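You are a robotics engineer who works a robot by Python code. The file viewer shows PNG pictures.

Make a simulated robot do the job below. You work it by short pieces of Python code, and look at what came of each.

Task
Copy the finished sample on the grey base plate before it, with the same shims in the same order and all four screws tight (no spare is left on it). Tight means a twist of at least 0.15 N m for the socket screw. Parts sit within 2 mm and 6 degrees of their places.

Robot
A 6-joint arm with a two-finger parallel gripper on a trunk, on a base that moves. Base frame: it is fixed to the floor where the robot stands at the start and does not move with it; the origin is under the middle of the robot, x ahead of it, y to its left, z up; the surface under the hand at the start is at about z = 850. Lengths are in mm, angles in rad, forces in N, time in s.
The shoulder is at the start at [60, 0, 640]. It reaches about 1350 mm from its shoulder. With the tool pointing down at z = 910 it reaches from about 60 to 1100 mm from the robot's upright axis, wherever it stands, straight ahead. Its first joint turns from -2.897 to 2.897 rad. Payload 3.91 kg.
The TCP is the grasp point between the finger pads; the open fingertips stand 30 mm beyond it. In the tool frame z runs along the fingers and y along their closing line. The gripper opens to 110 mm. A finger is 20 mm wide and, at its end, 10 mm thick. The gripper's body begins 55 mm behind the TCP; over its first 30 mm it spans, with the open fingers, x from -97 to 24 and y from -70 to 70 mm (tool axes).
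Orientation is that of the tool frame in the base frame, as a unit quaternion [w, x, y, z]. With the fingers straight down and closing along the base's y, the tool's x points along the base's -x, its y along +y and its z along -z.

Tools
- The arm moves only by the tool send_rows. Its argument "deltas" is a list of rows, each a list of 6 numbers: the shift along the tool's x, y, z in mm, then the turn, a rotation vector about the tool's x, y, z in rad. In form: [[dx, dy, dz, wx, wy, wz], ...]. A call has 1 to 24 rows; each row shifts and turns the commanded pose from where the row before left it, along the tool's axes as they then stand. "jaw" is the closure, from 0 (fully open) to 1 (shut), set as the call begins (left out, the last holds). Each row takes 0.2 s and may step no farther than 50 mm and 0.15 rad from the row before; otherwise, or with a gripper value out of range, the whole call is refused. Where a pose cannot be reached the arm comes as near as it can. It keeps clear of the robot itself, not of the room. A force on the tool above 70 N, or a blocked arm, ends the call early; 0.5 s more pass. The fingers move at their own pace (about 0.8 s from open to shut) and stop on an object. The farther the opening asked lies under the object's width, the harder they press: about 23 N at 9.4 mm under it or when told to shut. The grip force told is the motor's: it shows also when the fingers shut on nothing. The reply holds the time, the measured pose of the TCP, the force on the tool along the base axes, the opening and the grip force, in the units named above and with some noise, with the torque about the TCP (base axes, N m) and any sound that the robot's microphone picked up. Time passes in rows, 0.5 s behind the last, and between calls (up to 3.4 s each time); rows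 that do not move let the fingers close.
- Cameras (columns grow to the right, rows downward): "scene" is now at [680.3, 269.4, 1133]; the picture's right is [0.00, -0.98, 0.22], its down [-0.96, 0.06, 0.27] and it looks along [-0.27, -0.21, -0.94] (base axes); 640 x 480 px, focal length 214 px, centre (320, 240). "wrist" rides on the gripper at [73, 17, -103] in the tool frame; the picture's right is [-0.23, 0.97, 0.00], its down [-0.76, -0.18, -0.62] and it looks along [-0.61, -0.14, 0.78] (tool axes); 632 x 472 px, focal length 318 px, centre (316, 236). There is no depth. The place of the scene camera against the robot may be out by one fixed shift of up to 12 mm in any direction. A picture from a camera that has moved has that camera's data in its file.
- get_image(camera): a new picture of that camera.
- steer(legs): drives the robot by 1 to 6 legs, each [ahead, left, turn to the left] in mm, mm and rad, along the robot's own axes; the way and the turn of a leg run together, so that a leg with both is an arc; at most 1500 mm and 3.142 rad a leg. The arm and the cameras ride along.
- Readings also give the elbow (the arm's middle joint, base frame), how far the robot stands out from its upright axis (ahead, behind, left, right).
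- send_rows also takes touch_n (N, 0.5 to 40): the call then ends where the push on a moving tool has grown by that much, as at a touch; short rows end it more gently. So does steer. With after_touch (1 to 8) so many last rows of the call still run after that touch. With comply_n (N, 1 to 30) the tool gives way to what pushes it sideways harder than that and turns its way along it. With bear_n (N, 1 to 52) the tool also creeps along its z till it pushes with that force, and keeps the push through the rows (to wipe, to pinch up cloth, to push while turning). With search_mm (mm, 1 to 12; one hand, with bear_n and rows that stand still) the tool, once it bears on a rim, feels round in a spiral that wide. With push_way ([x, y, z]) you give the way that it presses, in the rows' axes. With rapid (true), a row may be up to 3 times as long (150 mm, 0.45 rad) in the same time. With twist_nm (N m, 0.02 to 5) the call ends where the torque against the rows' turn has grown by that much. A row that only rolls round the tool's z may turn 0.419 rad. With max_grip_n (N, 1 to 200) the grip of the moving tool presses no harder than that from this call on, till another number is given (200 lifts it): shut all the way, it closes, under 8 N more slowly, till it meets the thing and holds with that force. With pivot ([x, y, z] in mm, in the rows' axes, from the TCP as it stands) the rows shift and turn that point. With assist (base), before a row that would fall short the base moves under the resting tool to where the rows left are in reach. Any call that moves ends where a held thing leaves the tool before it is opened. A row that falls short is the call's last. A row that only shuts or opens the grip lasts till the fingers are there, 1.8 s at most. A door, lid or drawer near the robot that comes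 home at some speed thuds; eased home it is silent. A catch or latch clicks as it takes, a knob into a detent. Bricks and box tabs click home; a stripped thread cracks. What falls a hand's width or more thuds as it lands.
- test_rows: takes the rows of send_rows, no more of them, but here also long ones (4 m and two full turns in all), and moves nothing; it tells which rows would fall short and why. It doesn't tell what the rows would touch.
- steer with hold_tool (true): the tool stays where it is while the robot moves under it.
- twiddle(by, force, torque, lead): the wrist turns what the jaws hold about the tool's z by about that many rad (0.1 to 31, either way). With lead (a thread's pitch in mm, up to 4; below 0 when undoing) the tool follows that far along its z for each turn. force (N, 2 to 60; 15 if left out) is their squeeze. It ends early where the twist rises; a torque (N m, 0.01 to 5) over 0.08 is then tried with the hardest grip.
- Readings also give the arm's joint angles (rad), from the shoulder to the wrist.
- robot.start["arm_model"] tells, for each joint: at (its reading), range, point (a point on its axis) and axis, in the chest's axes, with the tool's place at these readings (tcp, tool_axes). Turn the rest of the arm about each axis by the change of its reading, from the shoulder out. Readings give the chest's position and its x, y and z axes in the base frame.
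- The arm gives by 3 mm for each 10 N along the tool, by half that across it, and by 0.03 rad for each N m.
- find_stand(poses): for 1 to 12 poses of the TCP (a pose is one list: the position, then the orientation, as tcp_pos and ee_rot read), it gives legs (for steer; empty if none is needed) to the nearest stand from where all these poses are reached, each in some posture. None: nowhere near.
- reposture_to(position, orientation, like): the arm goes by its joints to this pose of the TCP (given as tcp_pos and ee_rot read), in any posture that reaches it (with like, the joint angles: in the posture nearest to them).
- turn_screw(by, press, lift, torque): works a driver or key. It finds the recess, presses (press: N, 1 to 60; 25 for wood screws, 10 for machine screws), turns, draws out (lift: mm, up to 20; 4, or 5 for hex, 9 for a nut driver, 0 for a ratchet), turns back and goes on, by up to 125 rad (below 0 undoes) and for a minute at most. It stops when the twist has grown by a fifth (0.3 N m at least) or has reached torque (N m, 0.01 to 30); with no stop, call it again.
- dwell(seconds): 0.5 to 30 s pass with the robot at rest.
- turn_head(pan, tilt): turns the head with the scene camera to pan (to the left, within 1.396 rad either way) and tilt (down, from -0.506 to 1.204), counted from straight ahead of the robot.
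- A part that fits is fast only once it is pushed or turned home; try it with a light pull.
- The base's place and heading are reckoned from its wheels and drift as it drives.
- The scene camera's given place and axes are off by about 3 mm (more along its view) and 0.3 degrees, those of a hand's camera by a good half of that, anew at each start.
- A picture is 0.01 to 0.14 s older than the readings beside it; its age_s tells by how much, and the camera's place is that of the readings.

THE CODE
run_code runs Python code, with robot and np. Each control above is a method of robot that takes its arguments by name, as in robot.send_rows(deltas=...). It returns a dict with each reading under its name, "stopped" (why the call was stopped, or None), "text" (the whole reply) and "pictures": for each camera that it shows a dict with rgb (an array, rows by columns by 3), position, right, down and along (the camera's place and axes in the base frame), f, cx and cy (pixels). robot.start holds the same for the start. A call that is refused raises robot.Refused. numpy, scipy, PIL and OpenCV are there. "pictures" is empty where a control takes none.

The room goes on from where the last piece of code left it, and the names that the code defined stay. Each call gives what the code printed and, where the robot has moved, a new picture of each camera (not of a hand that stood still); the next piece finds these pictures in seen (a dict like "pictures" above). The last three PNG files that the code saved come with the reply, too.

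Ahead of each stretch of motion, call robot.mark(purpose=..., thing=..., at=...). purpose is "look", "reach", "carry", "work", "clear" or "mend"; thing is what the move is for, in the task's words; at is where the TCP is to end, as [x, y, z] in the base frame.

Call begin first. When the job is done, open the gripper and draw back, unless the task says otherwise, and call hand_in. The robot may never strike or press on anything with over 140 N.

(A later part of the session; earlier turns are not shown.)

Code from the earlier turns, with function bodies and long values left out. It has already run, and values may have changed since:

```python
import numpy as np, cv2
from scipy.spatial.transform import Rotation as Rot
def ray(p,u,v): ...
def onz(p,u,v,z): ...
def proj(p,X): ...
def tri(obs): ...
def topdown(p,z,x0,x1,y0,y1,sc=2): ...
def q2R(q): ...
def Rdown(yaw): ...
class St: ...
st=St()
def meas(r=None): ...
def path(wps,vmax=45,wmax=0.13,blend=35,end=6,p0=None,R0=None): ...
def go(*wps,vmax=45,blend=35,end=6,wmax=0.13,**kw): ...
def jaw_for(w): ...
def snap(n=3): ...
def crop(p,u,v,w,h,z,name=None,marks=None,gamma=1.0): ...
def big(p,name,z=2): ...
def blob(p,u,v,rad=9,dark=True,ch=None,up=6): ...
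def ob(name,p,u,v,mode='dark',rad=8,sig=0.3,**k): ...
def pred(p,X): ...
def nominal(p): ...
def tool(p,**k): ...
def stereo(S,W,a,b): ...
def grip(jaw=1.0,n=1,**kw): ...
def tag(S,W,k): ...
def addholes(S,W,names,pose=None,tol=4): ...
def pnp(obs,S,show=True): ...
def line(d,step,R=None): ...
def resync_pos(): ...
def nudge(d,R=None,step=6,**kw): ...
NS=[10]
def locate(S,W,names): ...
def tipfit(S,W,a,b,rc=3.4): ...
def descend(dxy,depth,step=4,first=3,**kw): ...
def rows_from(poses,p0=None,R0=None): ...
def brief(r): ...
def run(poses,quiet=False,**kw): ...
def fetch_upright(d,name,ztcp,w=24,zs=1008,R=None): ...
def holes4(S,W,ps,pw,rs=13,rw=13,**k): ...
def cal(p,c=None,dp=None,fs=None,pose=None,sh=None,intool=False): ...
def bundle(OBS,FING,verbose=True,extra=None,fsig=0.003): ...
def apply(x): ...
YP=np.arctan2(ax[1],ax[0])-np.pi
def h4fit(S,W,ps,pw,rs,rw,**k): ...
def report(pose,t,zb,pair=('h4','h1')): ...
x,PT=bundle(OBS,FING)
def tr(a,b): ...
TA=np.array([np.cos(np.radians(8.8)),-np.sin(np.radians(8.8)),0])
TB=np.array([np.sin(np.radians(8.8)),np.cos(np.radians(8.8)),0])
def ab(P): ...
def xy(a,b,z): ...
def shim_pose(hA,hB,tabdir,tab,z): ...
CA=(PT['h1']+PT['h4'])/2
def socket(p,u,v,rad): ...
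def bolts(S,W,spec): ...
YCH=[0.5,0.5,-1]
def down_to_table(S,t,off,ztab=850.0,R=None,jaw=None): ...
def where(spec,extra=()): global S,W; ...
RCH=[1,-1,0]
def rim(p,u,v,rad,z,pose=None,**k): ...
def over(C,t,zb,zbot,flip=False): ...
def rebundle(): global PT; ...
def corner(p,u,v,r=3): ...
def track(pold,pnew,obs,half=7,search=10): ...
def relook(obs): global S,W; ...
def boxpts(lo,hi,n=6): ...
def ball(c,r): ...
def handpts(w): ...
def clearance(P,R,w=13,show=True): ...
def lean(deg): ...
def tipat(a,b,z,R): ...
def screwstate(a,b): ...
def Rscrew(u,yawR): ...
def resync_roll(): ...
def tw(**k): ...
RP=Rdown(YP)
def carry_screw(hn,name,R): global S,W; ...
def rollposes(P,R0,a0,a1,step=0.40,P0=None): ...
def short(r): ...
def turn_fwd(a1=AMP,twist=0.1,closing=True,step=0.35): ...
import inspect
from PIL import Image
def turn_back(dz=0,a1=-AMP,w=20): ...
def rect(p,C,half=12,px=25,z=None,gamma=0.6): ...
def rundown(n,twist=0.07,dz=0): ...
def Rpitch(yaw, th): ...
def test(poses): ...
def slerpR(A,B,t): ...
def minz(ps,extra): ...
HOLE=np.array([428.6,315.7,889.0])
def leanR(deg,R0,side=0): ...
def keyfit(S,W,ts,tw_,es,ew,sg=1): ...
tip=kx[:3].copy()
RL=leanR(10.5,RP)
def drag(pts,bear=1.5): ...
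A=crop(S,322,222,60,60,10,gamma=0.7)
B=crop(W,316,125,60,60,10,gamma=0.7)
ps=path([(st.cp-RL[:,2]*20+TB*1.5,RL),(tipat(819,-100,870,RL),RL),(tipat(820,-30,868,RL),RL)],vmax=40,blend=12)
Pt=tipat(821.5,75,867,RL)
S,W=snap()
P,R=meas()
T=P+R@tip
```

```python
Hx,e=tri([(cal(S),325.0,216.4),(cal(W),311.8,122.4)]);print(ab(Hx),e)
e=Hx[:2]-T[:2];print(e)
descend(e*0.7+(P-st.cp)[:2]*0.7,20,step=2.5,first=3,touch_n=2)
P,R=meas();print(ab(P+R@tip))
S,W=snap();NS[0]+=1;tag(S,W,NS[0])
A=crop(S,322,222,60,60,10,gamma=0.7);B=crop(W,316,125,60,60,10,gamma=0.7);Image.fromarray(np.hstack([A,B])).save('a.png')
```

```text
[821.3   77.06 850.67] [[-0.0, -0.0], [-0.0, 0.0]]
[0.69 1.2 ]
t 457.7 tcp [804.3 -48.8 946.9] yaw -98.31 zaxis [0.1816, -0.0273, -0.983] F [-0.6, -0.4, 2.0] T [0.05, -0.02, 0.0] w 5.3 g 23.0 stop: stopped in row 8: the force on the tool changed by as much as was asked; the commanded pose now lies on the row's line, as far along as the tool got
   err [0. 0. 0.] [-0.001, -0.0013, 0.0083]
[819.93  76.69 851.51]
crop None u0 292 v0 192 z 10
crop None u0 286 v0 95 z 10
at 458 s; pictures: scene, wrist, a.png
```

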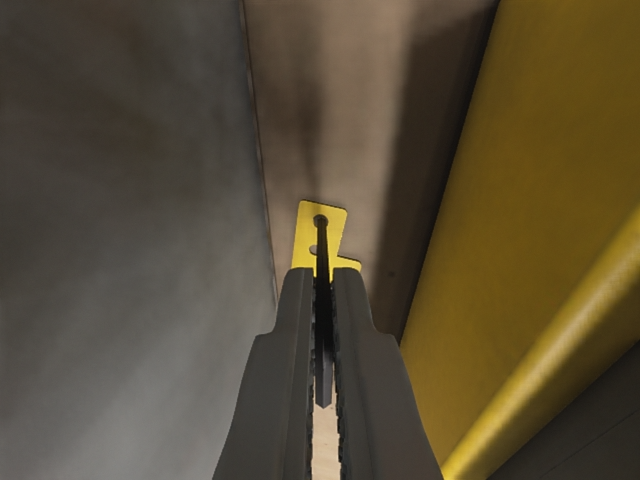

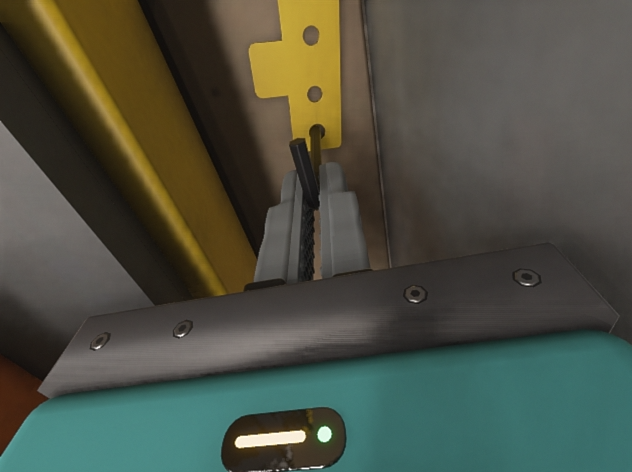

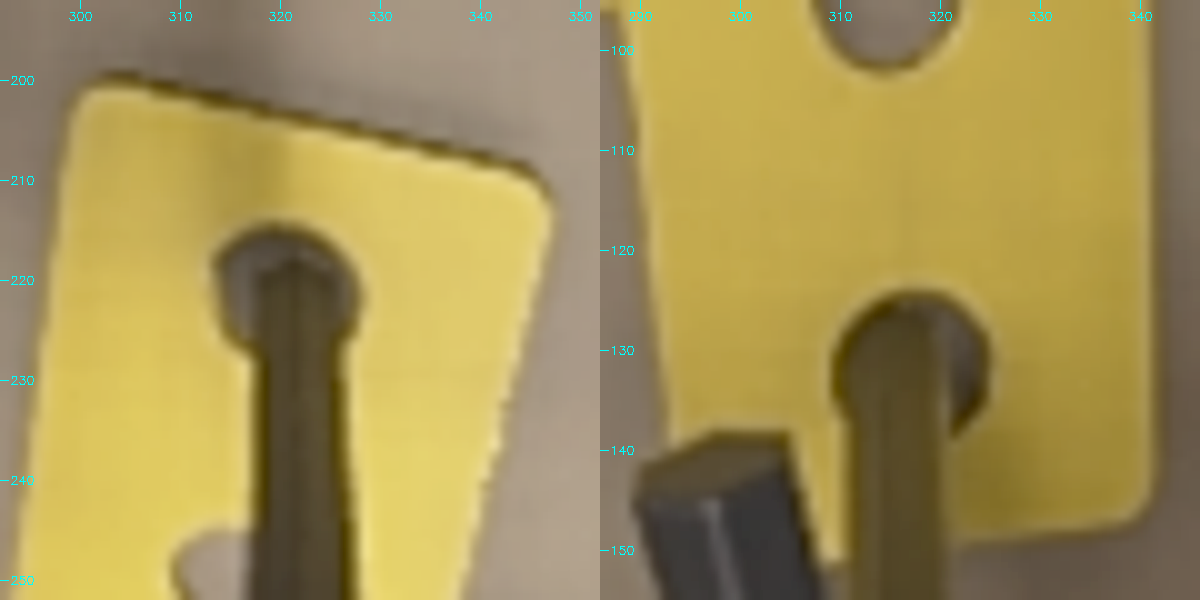

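```python
for a_,b_ in[(820,40),(820,15),(813,-10),(805,-35),(795,-70),(786,-110),(784,-135)]:
    print(a_,b_,clearance(tipat(a_,b_,851,RL),RL,7,False))
robot.mark(purpose="work",thing="yellow shim, dragged out from behind the sample",at=[float(x) for x in tipat(784,-135,851,RL)])
drag([(0,-4,1),(0,-58,7),(-15,-50,6),(-19,-75,8)])
S,W=snap();NS[0]+=1;tag(S,W,NS[0])
```

```text
820 40 (('body', 'armO'), 10.5)
820 15 (('body', 'wall'), 11.5)
813 -10 (('body', 'plate'), 15.3)
805 -35 (('fingers', 'plinth'), 12.8)
795 -70 (('body', 'wall'), 36.5)
786 -110 (('body', 'wall'), 45.5)
784 -135 (('body', 'wall'), 47.5)
t 462.6 tcp [ 743.3 -228.   946.2] yaw -98.31 zaxis [0.1844, -0.0275, -0.9825] F [0.2, 1.1, 1.4] T [0.09, -0.04, 0.05] w 5.3 g 22.9 stop: None
   err [0. 0. 0.] [-0.0012, -0.0041, 0.0083]
tip [ 787.33 -109.71  850.86]
at 463 s; pictures: scene, wrist
```

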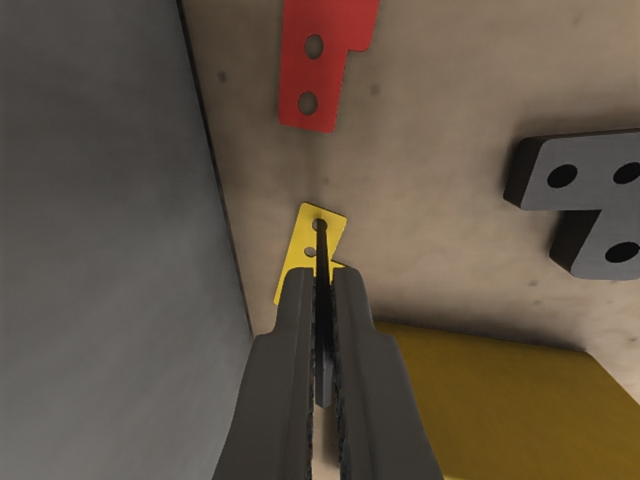

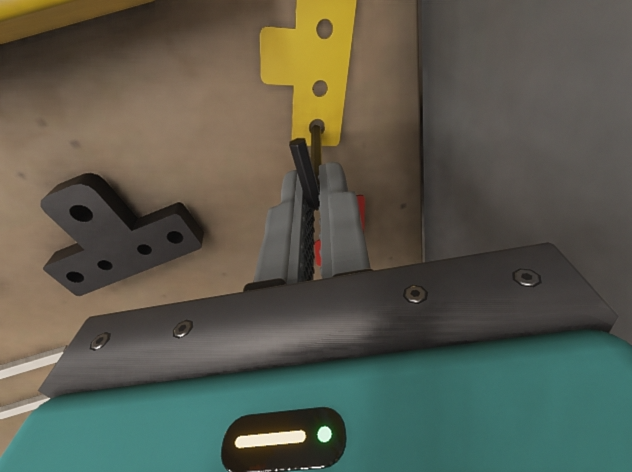

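```python
drag([(-4,-24,3),(0,-4,1)])
S,W=snap();NS[0]+=1;tag(S,W,NS[0]);YELV=(S,W);big(W,'W.png');big(S,'S.png')
```

```text
t 463.8 tcp [ 734.9 -257.3  947.6] yaw -98.32 zaxis [0.1846, -0.0247, -0.9825] F [-0.5, 0.8, 2.6] T [0.06, -0.02, 0.02] w 5.3 g 23.2 stop: None
   err [0. 0. 0.] [0.0016, -0.0044, 0.0086]
tip [ 783.49 -139.68  852.27]
at 464 s; pictures: scene, wrist, W.png, S.png
```

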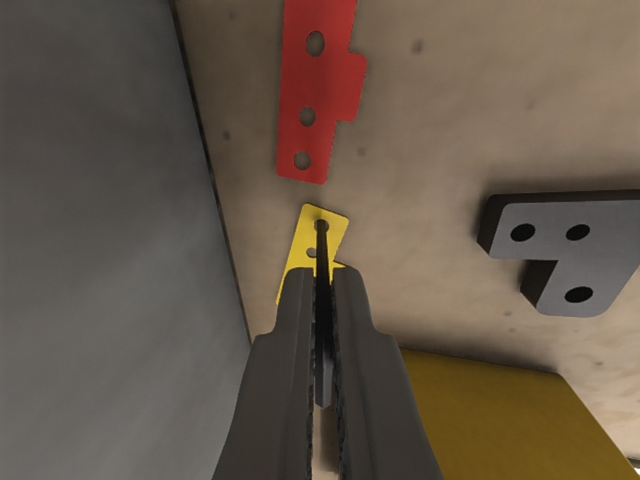

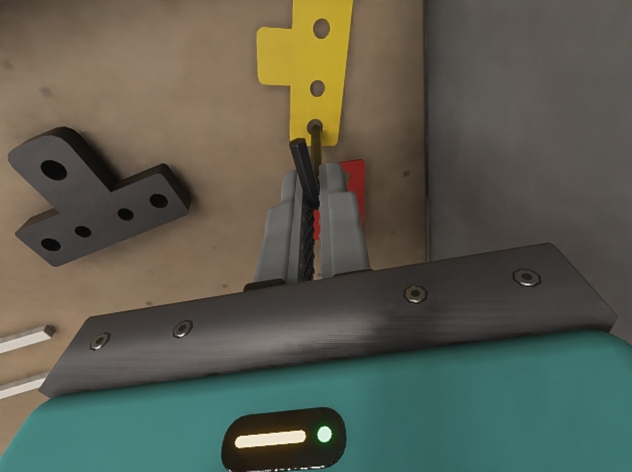

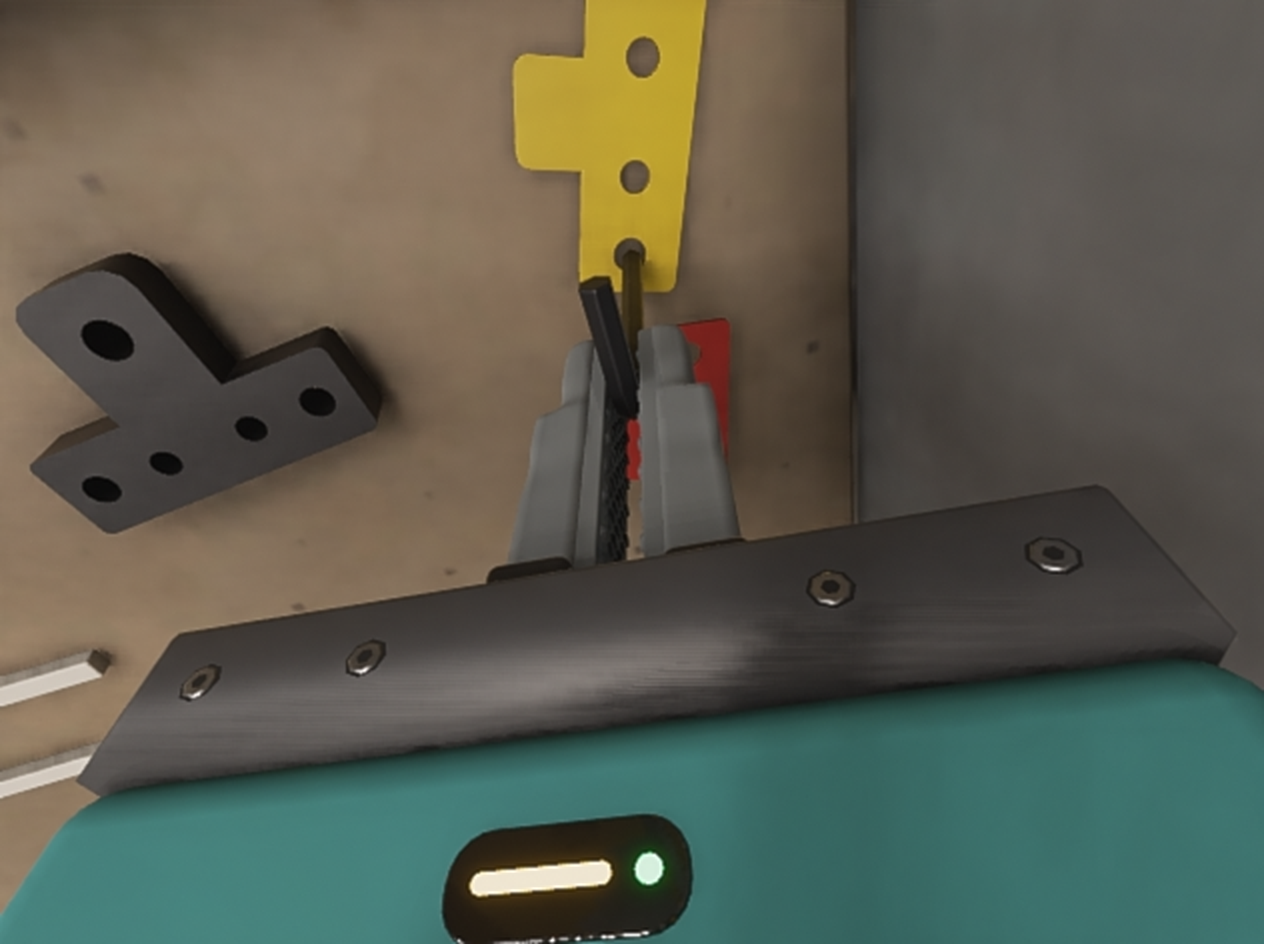

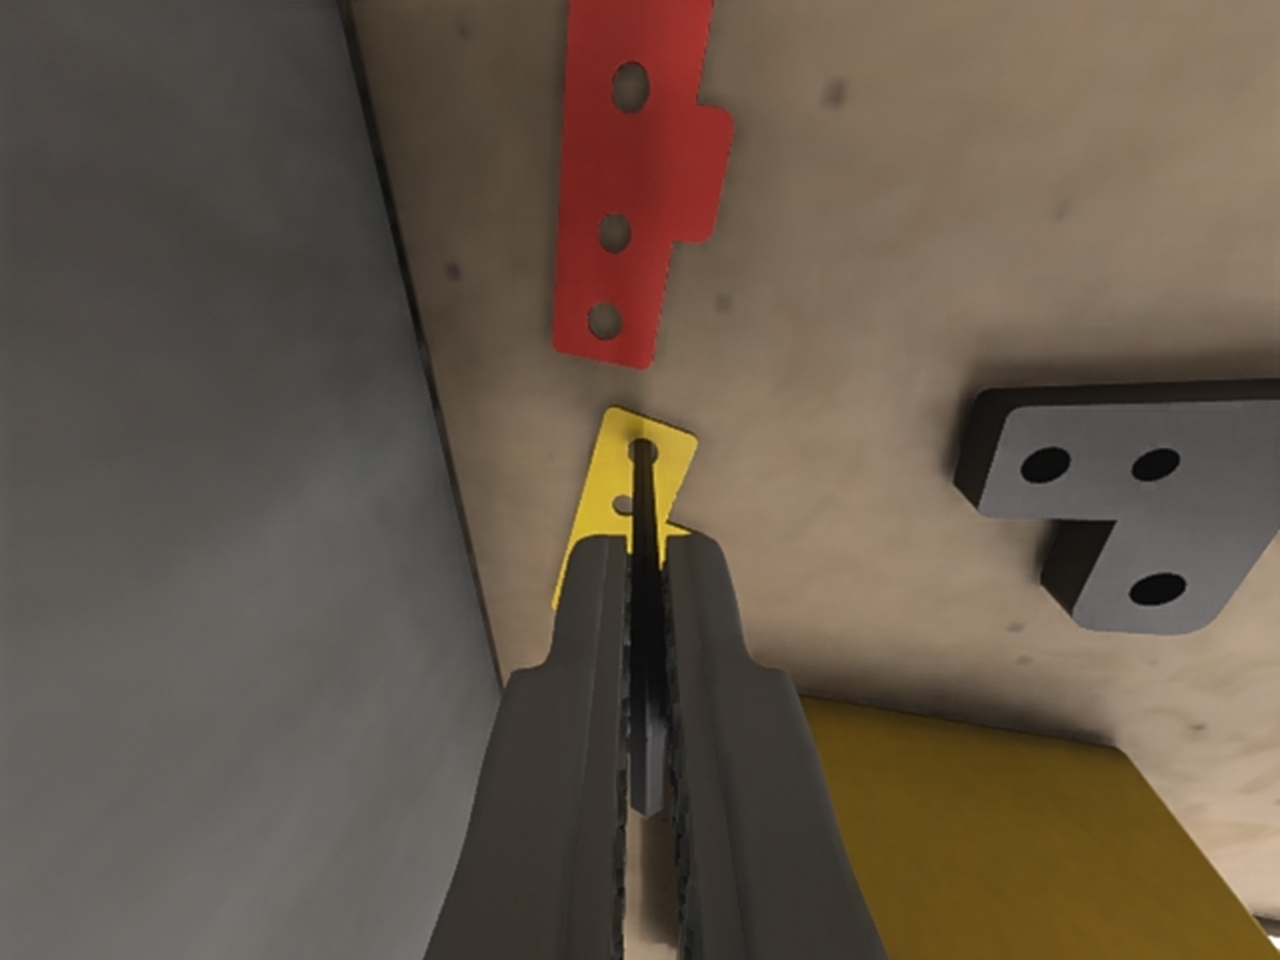

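```python
ya=onz(cal(W),317.4,88.3,853);yb=onz(cal(W),321.4,28.5,853);print(ab(ya),ab(yb))
ra=onz(cal(S),315.3,43.7,852);rb=onz(cal(S),307.4,116.7,852);rc_=onz(cal(S),302.3,160.5,852);print(ab(ra),ab(rb),ab(rc_))
PY,yY=shim_pose(ya,yb,-TA[:2],20,880);PR,yR=shim_pose(ra,rb,-TA[:2],10,880)
print(ab(PY),np.degrees(yY),ab(PR),np.degrees(yR))
for P_,y_,w_ in((PY,yY,66),(PR,yR,56)):
    clearance(P_,Rdown(y_),w_);clearance(P_+[0,0,60],Rdown(y_),w_)
b1=onz(cal(W),158.6,200.7,865.5);b2=onz(cal(W),50.8,244.6,865.5);print(b1,b2)
```

```text
[ 790.4  -115.09  853.  ] [799.13 -86.39 853.  ]
[ 787.99 -230.76  852.  ] [ 792.48 -201.    852.  ] [ 796.1  -178.45  852.  ]
[785.2  -97.83 880.  ] -115.71842346962327 [ 785.29 -215.14  880.  ] -107.38258334533572
[(('wrist', 'wall'), 6.1), (('cam', 'wall'), 8.1), (('body', 'wall'), 12.9), (('fingers', 'wall'), 18.0)]
[(('wrist', 'wall'), 6.1), (('cam', 'wall'), 8.1), (('body', 'wall'), 12.9), (('fingers', 'wall'), 18.0)]
[(('wrist', 'wall'), 5.9), (('body', 'wall'), 14.6), (('cam', 'wall'), 17.9), (('fingers', 'wall'), 22.6)]
[(('wrist', 'wall'), 5.9), (('body', 'wall'), 14.6), (('cam', 'wall'), 17.9), (('fingers', 'wall'), 22.6)]
[ 645.43 -251.27  865.5 ] [ 569.47 -247.54  865.5 ]
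at 464 s; pictures: none, as the robot has not moved
```

```python
Rv=Rpitch(YP,np.radians(-1.5))
Pv=HOLE+[0,0,12]-Rv@tip
robot.mark(purpose="carry",thing="hex key, back to the holder's free hole",at=[float(x) for x in Pv-[0,0,48]])
ps=path([(st.cp-RL[:,2]*30+TB*1.5,RL),(xy(480,-160,1050),RP),([Pv[0]+4,Pv[1],1050],Rv),(Pv,Rv)],vmax=49.5,blend=60)
print(len(ps),min([clearance(P,R,7,False) for P,R in ps],key=lambda m:m[1]))
print([np.round(ab(P+R@tip)).astype(int).tolist() for P,R in ps])
run(ps)
S,W=snap();NS[0]+=1;tag(S,W,NS[0]);P,R=meas();T=P+R@tip;print(T)
A=crop(S,322,218,60,60,10,gamma=0.9);B=crop(W,316,125,60,60,10,gamma=0.9);Image.fromarray(np.hstack([A,B])).save('a.png')
```

```text
22 (('body', 'wall'), 50.5)
[[781, -139, 864], [767, -139, 884], [727, -142, 894], [677, -145, 906], [626, -149, 918], [576, -152, 930], [526, -154, 942], [483, -133, 951], [467, -87, 953], [458, -40, 953], [449, 8, 953], [440, 56, 953], [431, 104, 953], [422, 152, 953], [413, 199, 953], [404, 247, 953], [395, 295, 953], [386, 339, 953], [380, 373, 947], [377, 378, 923], [376, 378, 907], [375, 378, 901]]
t 469.4 tcp [424.9 314.  994.4] yaw -98.76 zaxis [-0.0022, -0.0282, -0.9996] F [-0.5, 0.5, -0.2] T [0.0, 0.01, 0.03] w 5.3 g 23.3 stop: None
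   err [-3.98 -2.41 -3.62] [-0.0023, -0.0018, 0.0005]
[424.79 313.07 897.38]
crop None u0 292 v0 188 z 10
crop None u0 286 v0 95 z 10
at 469 s; pictures: scene, wrist, a.png
```

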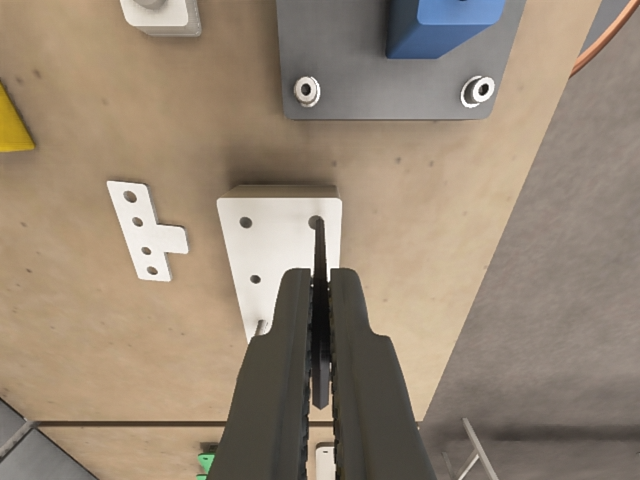

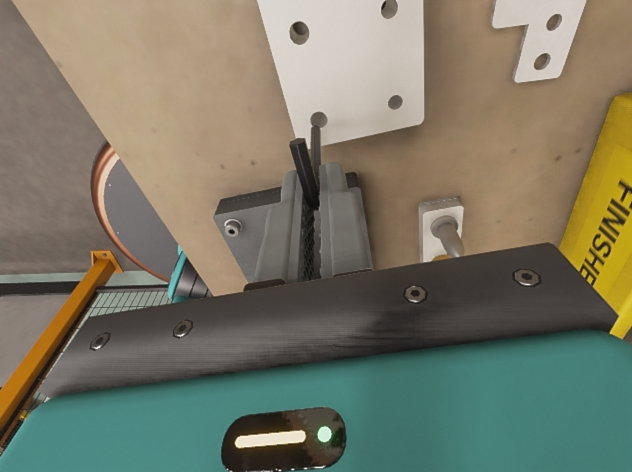

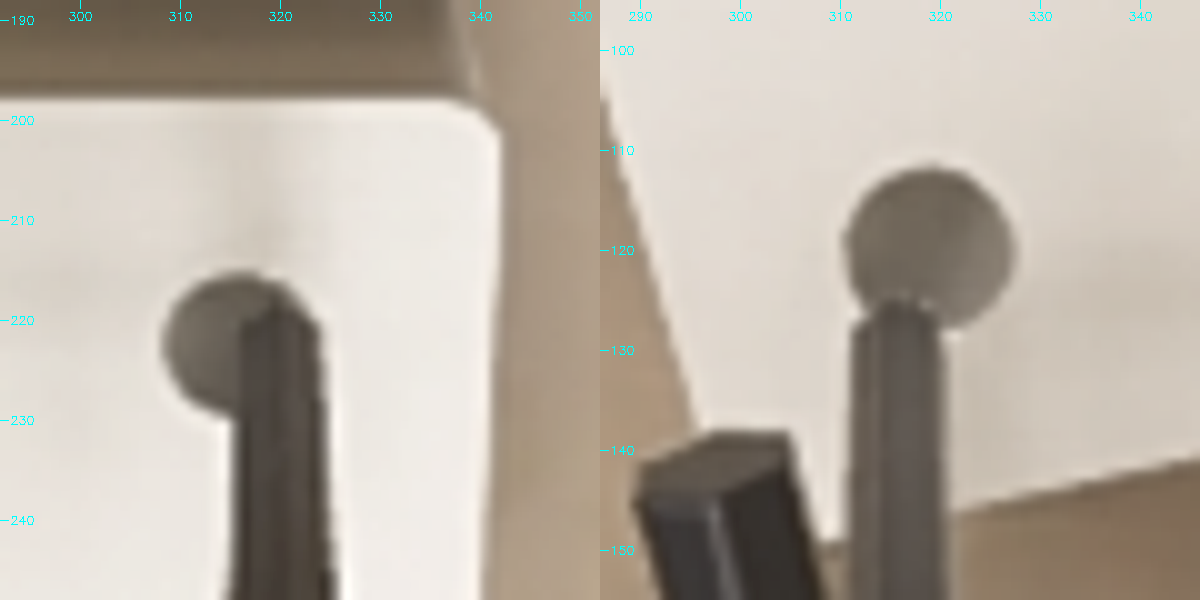

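```python
Hx,e=tri([(cal(S),316.1,222.3),(cal(W),319.1,119.8)]);print(Hx,e)
e=Hx[:2]-T[:2];print(e)
nudge([e[0]*0.75,e[1]*0.75,-2],step=3)
P,R=meas();T=P+R@tip;e=Hx[:2]-T[:2];print(T,e)
descend(e*0.7 if np.linalg.norm(e)>0.8 else [0,0],48,step=4,first=2,touch_n=3)
P,R=meas();print('tip',P+R@tip)
```

```text
[428.68 315.8  888.73] [[-0.1, -0.0], [-0.2, 0.0]]
[3.89 2.73]
t 470.1 tcp [428.4 316.7 991.7] yaw -98.76 zaxis [-0.0022, -0.0282, -0.9996] F [-0.1, -0.8, 0.1] T [0.03, 0.01, -0.01] w 5.3 g 22.9 stop: None
   err [-3.4  -1.76 -4.32] [-0.0023, -0.0018, 0.0005]
[428.29 315.77 894.68] [0.39 0.03]
t 473.2 tcp [428.1 318.3 951.8] yaw -98.76 zaxis [-0.0022, -0.0282, -0.9996] F [0.5, 0.2, 1.0] T [0.03, 0.0, -0.01] w 5.3 g 23.4 stop: stopped in row 13: the force on the tool changed by as much as was asked; the commanded pose now lies on the row's line, as far along as the tool got
   err [0. 0. 0.] [-0.0023, -0.0018, 0.0005]
tip [427.99 317.37 854.78]
at 473 s; pictures: scene, wrist
```

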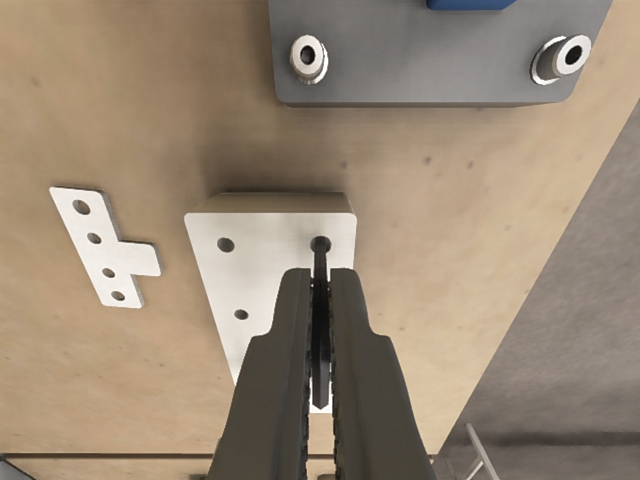

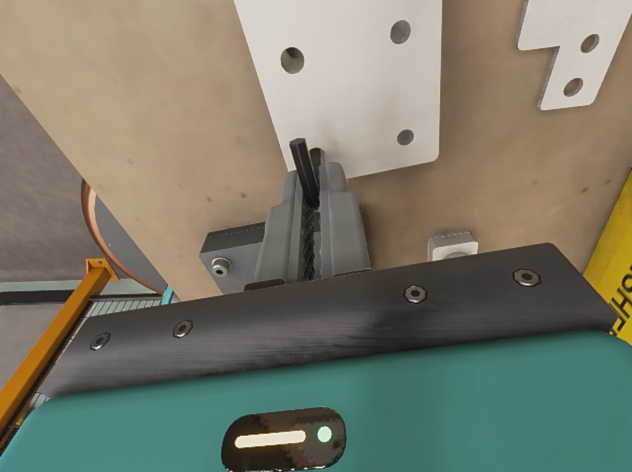

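```python
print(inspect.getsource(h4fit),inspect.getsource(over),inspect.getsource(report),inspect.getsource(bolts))
RY=Rdown(yY)
robot.mark(purpose="reach",thing="yellow shim",at=[float(x) for x in PY])
ps=[(st.cp.copy(),st.cR.copy())]+path([(st.cp+[0,0,55],st.cR),(xy(470,-140,1000),RP),(PY-TA*25-TB*25+[0,0,60],RY),(PY-TA*2+[0,0,28],RY)],vmax=49.5,blend=55)
print(len(ps),min([clearance(P,R,66,False) for P,R in ps],key=lambda m:m[1]))
print([np.round(ab(P)).astype(int).tolist() for P,R in ps])
```

```text
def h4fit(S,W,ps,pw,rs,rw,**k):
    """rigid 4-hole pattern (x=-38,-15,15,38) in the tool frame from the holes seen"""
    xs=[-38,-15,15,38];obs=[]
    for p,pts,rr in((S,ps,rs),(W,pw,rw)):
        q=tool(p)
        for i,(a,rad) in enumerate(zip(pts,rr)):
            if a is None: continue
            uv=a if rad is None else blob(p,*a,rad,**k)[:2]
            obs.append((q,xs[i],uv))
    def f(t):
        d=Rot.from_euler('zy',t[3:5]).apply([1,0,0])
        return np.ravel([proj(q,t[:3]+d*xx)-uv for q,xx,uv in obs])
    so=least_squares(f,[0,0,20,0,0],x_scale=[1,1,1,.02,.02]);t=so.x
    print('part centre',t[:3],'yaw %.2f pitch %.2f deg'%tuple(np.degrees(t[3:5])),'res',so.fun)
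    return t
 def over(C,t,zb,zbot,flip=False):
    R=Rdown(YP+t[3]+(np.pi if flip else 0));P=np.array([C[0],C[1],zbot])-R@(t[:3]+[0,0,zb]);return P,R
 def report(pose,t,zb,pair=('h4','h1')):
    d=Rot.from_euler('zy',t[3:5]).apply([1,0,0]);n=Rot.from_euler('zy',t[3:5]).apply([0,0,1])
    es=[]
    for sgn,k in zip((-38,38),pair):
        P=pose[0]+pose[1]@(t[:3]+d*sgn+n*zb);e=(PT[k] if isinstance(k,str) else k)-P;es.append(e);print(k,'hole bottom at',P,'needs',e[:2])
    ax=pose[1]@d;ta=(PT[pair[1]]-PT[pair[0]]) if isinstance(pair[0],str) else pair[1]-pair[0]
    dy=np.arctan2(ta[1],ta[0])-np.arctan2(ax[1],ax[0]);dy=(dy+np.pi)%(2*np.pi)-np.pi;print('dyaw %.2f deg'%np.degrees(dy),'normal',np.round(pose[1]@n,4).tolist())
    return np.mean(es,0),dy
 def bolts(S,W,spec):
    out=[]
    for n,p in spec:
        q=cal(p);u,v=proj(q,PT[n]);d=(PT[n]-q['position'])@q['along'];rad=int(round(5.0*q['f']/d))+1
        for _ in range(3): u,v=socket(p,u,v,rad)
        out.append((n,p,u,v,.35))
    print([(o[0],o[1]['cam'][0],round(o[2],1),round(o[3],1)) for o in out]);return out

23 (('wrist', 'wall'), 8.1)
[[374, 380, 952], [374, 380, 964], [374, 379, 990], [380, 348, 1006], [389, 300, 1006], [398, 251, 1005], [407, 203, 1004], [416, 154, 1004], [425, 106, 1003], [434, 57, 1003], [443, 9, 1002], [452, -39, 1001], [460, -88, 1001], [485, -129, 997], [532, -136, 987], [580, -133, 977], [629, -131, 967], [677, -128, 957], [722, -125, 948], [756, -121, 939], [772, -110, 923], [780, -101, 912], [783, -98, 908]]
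at 473 s; pictures: none, as the robot has not moved
```

```python
run(ps,jaw=jaw_for(66))
S,W=snap();NS[0]+=1;tag(S,W,NS[0]);print(st.last['stands out'])
def holes_of(a,b):
    c=(a+b)/2;u=(b-a)/np.linalg.norm(b-a);return np.array([c+u*x for x in(-38,-15,15,38)])
HY=holes_of(ya,yb);mS=proj(cal(S),HY);mW=proj(cal(W),HY);print(mS,mW)
crop(S,320,260,260,260,4,'a.png',marks=mS);crop(W,316,150,260,260,4,'b.png',marks=mW);
```

```text
t 479.5 tcp [ 765.6 -212.2  910.7] yaw -115.32 zaxis [0.0011, -0.0017, -1.0] F [0.1, -0.3, -0.8] T [0.0, 0.01, 0.0] w 66.4 g 0.0 stop: None
   err [6.58 4.29 2.7 ] [-0.0017, -0.0011, 0.0069]
[836.0, 305.0, 305.0, 326.0]
[[301.22 159.68]
 [303.06 212.69]
 [304.93 266.29]
 [306.07 298.97]] [[343.4  220.46]
 [336.89 189.63]
 [326.77 141.7 ]
 [317.4   97.27]]
crop a.png u0 190 v0 130 z 4
crop b.png u0 186 v0 20 z 4
at 480 s; pictures: scene, wrist, a.png, b.png
```

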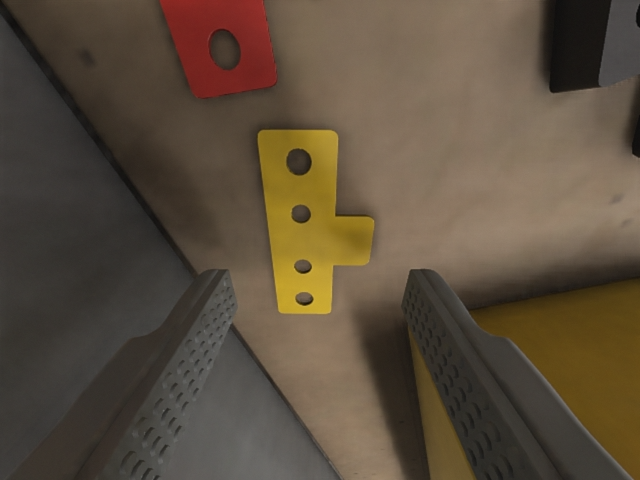

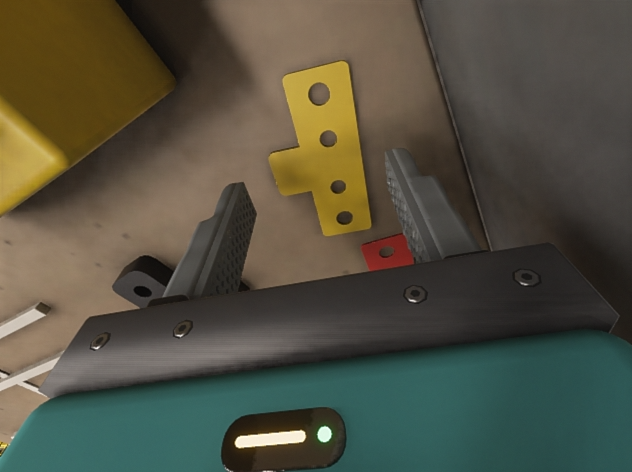

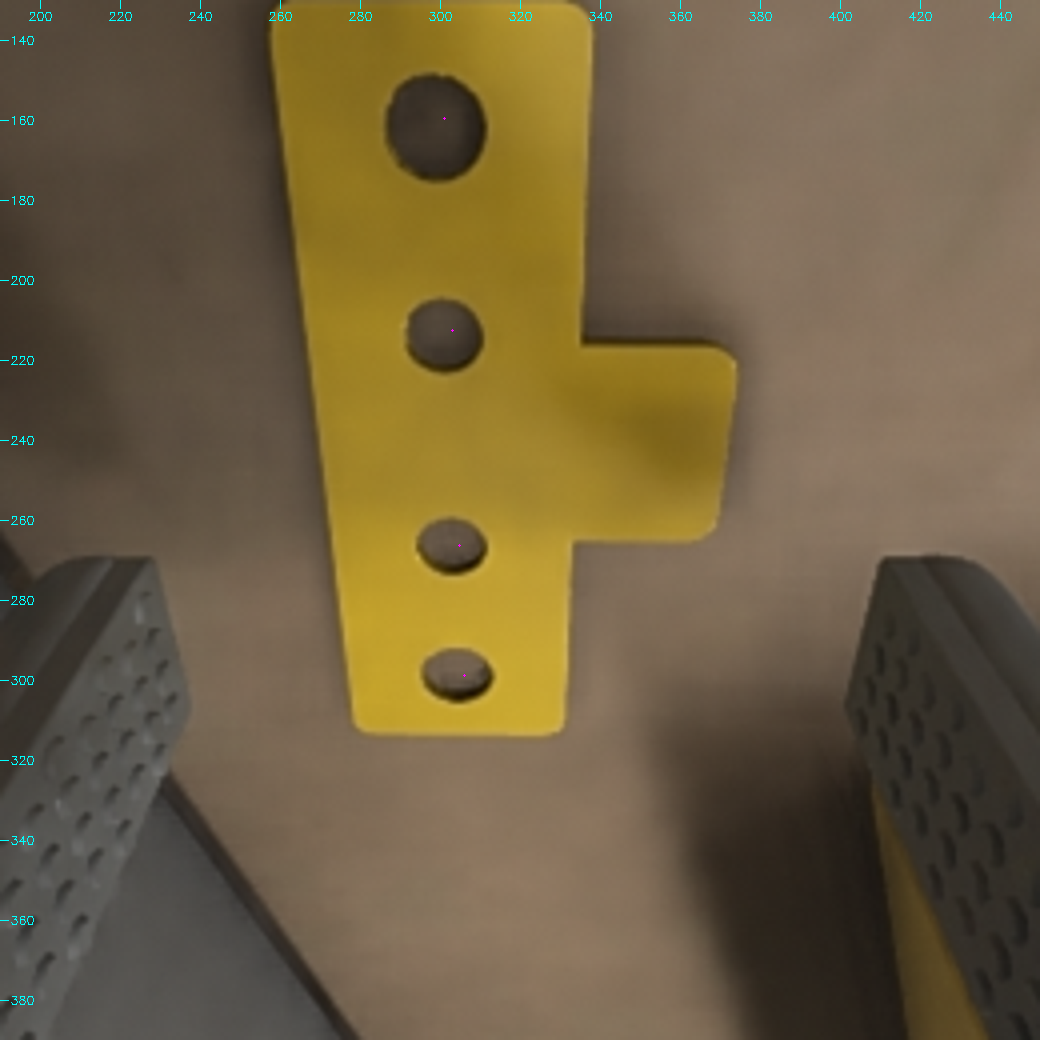

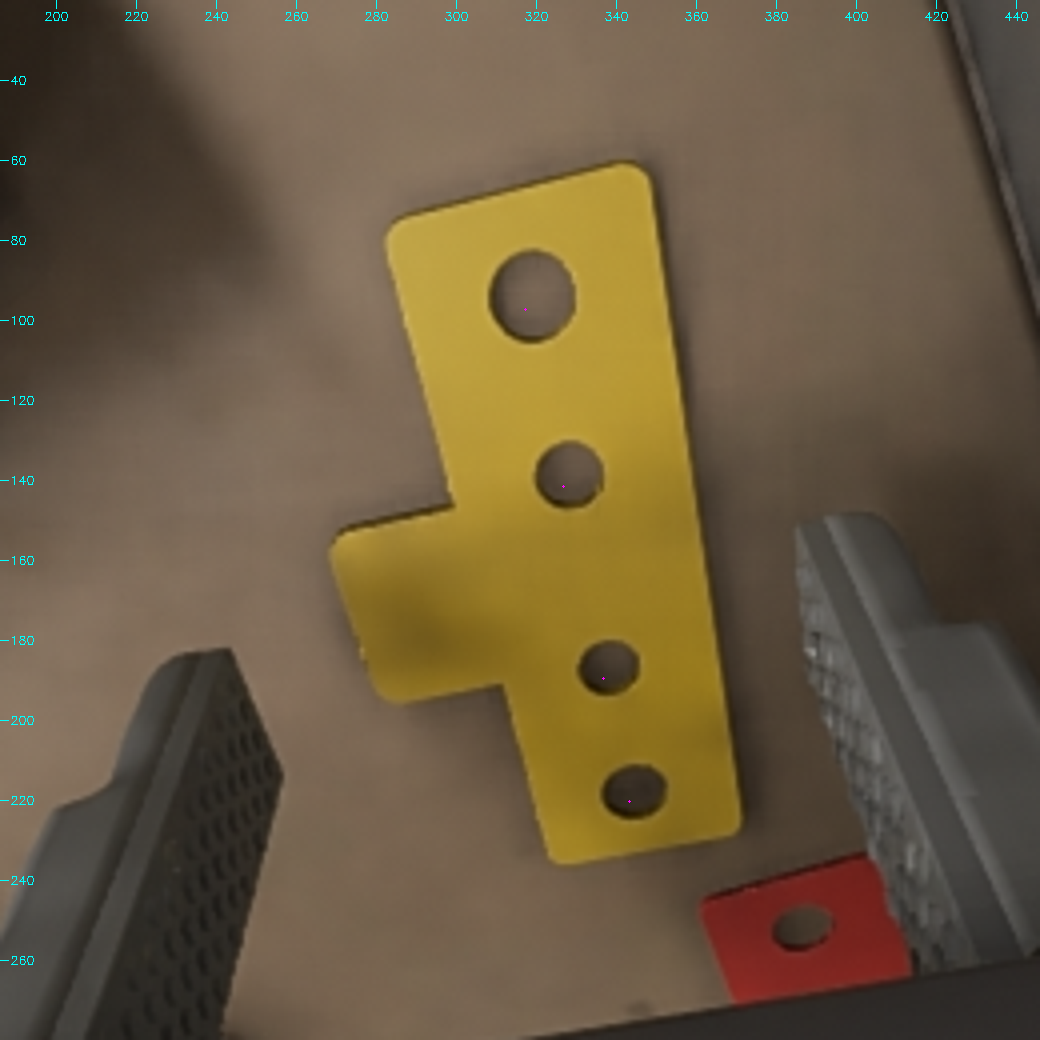

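```python
t=h4fit(S,W,[(299,162),(301,214),(303,266.5),(304.3,298.6)],[(344.6,217.6),(338.2,187),(328.4,138.5),(319.2,94)],[17,13,12,12],[11,11,12,15],ch=YCH)
Pw=S['tcp']+S['R']@(t[:3]+[0,-10,0]);print(ab(Pw))
Rg_=st.cR@Rot.from_euler('z',t[3]+0.0069*0).as_matrix()
print(YCH,RCH)
down_to_table(S,t,np.array([0,-10.5,0]),ztab=850.0)
print(ab(meas()[0]),st.last['stands out'])
```

```text
part centre [-5.17  8.78 58.9 ] yaw 0.42 pitch -0.01 deg res [ 0.09 -0.08 -0.1  -0.1   0.03  0.13  0.04  0.01 -0.    0.03  0.11  0.09 -0.05 -0.16 -0.01 -0.05]
[786.49 -97.27 851.81]
[0.5, 0.5, -1] [1, -1, 0]
t 480.7 tcp [ 757.6 -218.4  887.6] yaw -115.32 zaxis [0.0011, -0.0017, -1.0] F [0.2, 0.8, -0.1] T [-0.02, 0.0, 0.01] w 66.4 g 0.0 stop: None
   err [-4.3  -2.17  0.6 ] [-0.0017, -0.0011, 0.0069]
t 482.4 tcp [ 764.6 -217.6  880.9] yaw -115.32 zaxis [-0.0017, -0.0011, -1.0] F [1.0, 0.4, 2.1] T [0.0, 0.06, 0.0] w 66.0 g 0.2 stop: stopped in row 6: the force on the tool changed by as much as was asked; the commanded pose now lies on the row's line, as far along as the tool got
   err [0. 0. 0.] [-0.0011, 0.0017, 0.0069]
t 483.0 tcp [ 764.5 -217.7  880.9] yaw -115.32 zaxis [0.0006, 0.0028, -1.0] F [1.8, -0.1, 2.7] T [0.05, 0.04, -0.03] w 65.9 g 0.0 stop: None
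   >> mean force: [1.04, 0.55, 1.47]
[788.81 -98.18 880.9 ] [835.0, 305.0, 305.0, 332.0]
at 483 s; pictures: scene, wrist
```

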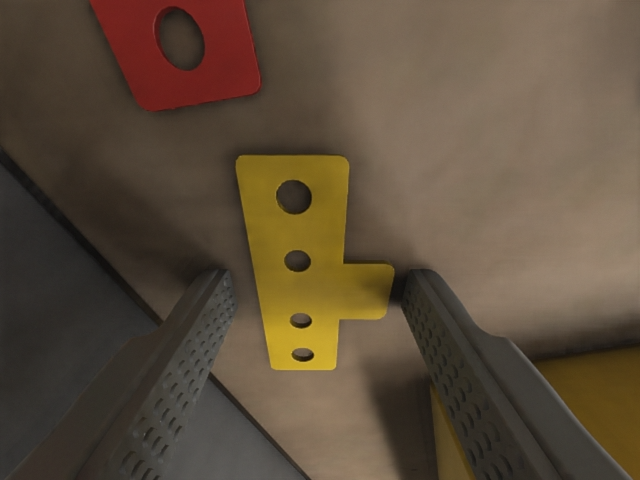

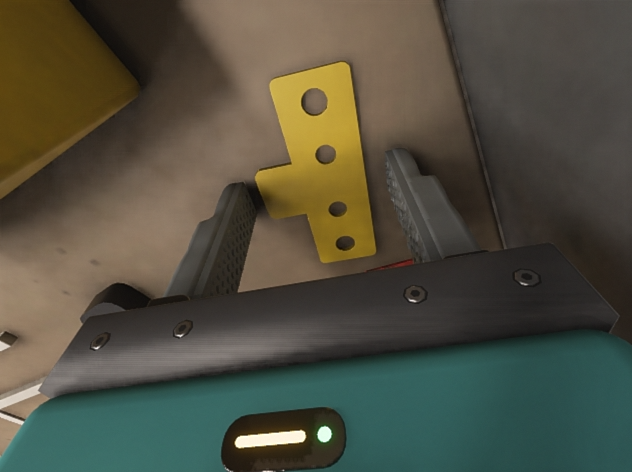

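```python
grip(1.0)
robot.mark(purpose="carry",thing="yellow shim, onto the blue riser",at=[float(CA[0]),float(CA[1]),951])
go((st.cp+[0,0,10],st.cR),(st.cp-TA*12+[0,0,30],st.cR),vmax=20,blend=5)
S,W=snap();NS[0]+=1;tag(S,W,NS[0])
```

```text
t 484.2 tcp [ 764.4 -218.   880.9] yaw -115.32 zaxis [0.0006, 0.0028, -1.0] F [-1.0, 0.6, 2.3] T [0.02, 0.05, -0.05] w 49.8 g 23.2 stop: None
   >> mean force: [-0.49, -0.24, 1.72]
   err [-0.1 -0.3  0. ] [0.0028, -0.0006, 0.0069]
t 485.2 tcp [ 752.  -215.9  908.6] yaw -115.32 zaxis [0.0017, 0.0011, -1.0] F [0.8, -0.8, -0.7] T [0.01, -0.03, 0.03] w 49.8 g 22.5 stop: None
   err [-0.64 -0.04 -2.3 ] [0.0011, -0.0017, 0.0069]
at 485 s; pictures: scene, wrist
```

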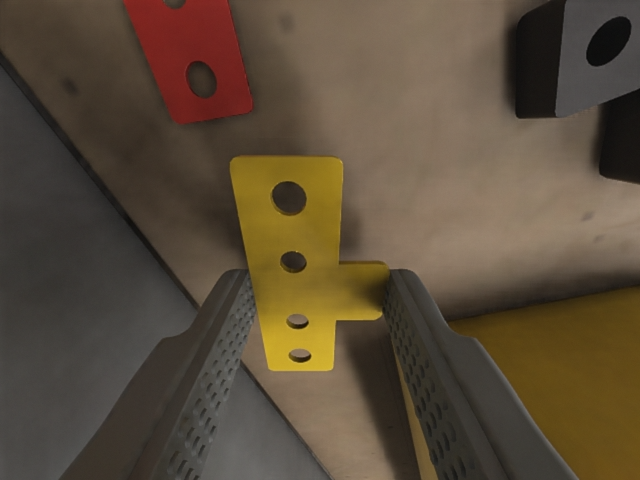

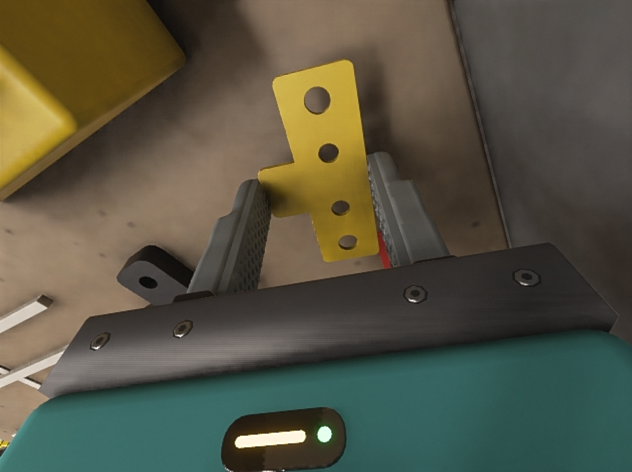

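```python
t=h4fit(S,W,[(289,198),(293,261),(297.5,321),(300,355.5)],[(347.5,242),(340.3,208),(328.3,153),(317,100)],[22,16,14,14],[12,12,14,17],ch=YCH)
print(PT['t1'],PT['t4'],CA)
P_,R_=over(CA,t,3,956)
ps=path([(xy(700,-135,960),st.cR),(xy(440,-120,1005),R_),([P_[0],P_[1],1005],R_),(P_,R_)],vmax=45,blend=60)
print(len(ps),min([clearance(P,R,50,False) for P,R in ps],key=lambda m:m[1]));print([np.round(ab(P)).astype(int).tolist() for P,R in ps])
```

```text
part centre [ 0.58  9.09 27.98] yaw 0.17 pitch 0.22 deg res [ 0.14  0.23 -0.04 -0.09  0.   -0.02  0.01 -0.06  0.08 -0.29  0.12  0.29  0.11  0.06 -0.07  0.06]
[358.4  218.68 947.57] [346.78 143.69 947.52] [352.58 181.29 875.53]
20 (('wrist', 'wall'), 23.7)
[[768, -103, 917], [748, -112, 930], [716, -126, 949], [675, -133, 964], [631, -131, 972], [587, -129, 979], [544, -126, 987], [500, -123, 995], [458, -112, 1001], [427, -81, 1005], [411, -40, 1005], [396, 2, 1005], [380, 43, 1005], [365, 85, 1005], [350, 127, 1005], [335, 169, 1005], [323, 202, 1005], [314, 226, 1005], [312, 232, 993], [312, 232, 987]]
at 485 s; pictures: none, as the robot has not moved
```

```python
run(ps)
S,W=snap();NS[0]+=1;tag(S,W,NS[0])
mS=proj(cal(S),[PT[k] for k in('t4','t1','bolt','bolt2','bolt3','bolt4')]);mW=proj(cal(W),[PT[k] for k in('t4','t1','bolt','bolt2','bolt3','bolt4')]);print(mS,mW)
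crop(S,320,260,260,260,4,'a.png',marks=mS);crop(W,316,150,260,260,4,'b.png',marks=mW);
report(meas(),t,3,('t4','t1'))
```

```text
(rotation resynced)
t 487.7 tcp [ 427.  -172.9 1000.8] yaw -99.57 zaxis [0.0028, -0.0002, -1.0] F [0.6, -0.4, 0.1] T [0.04, 0.07, 0.04] w 0.0 g 16.9 stop: stopped in row 11: the held thing left the tool; the commanded pose is now the measured one
   >> heard: thud
   err [0. 0. 0.] [0.0, 0.0, 0.0]
[[435.22 474.38]
 [421.32 494.76]
 [365.26 441.24]
 [426.48 439.89]
 [390.84 316.39]
 [492.26 315.63]] [[ -7416.61  -9345.55]
 [  2101.32   2740.1 ]
 [  4000.57   8661.05]
 [-44117.16 -60080.88]
 [   133.8     -58.77]
 [   -25.21     -0.73]]
crop a.png u0 190 v0 130 z 4
crop b.png u0 186 v0 20 z 4
t4 hole bottom at [ 429.73 -211.29  969.69] needs [-82.95 354.98]
t1 hole bottom at [ 442.57 -136.38  970.  ] needs [-84.17 355.07]
dyaw 0.92 deg normal [0.0035, 0.0035, -1.0]
at 488 s; pictures: scene, wrist, a.png, b.png
```

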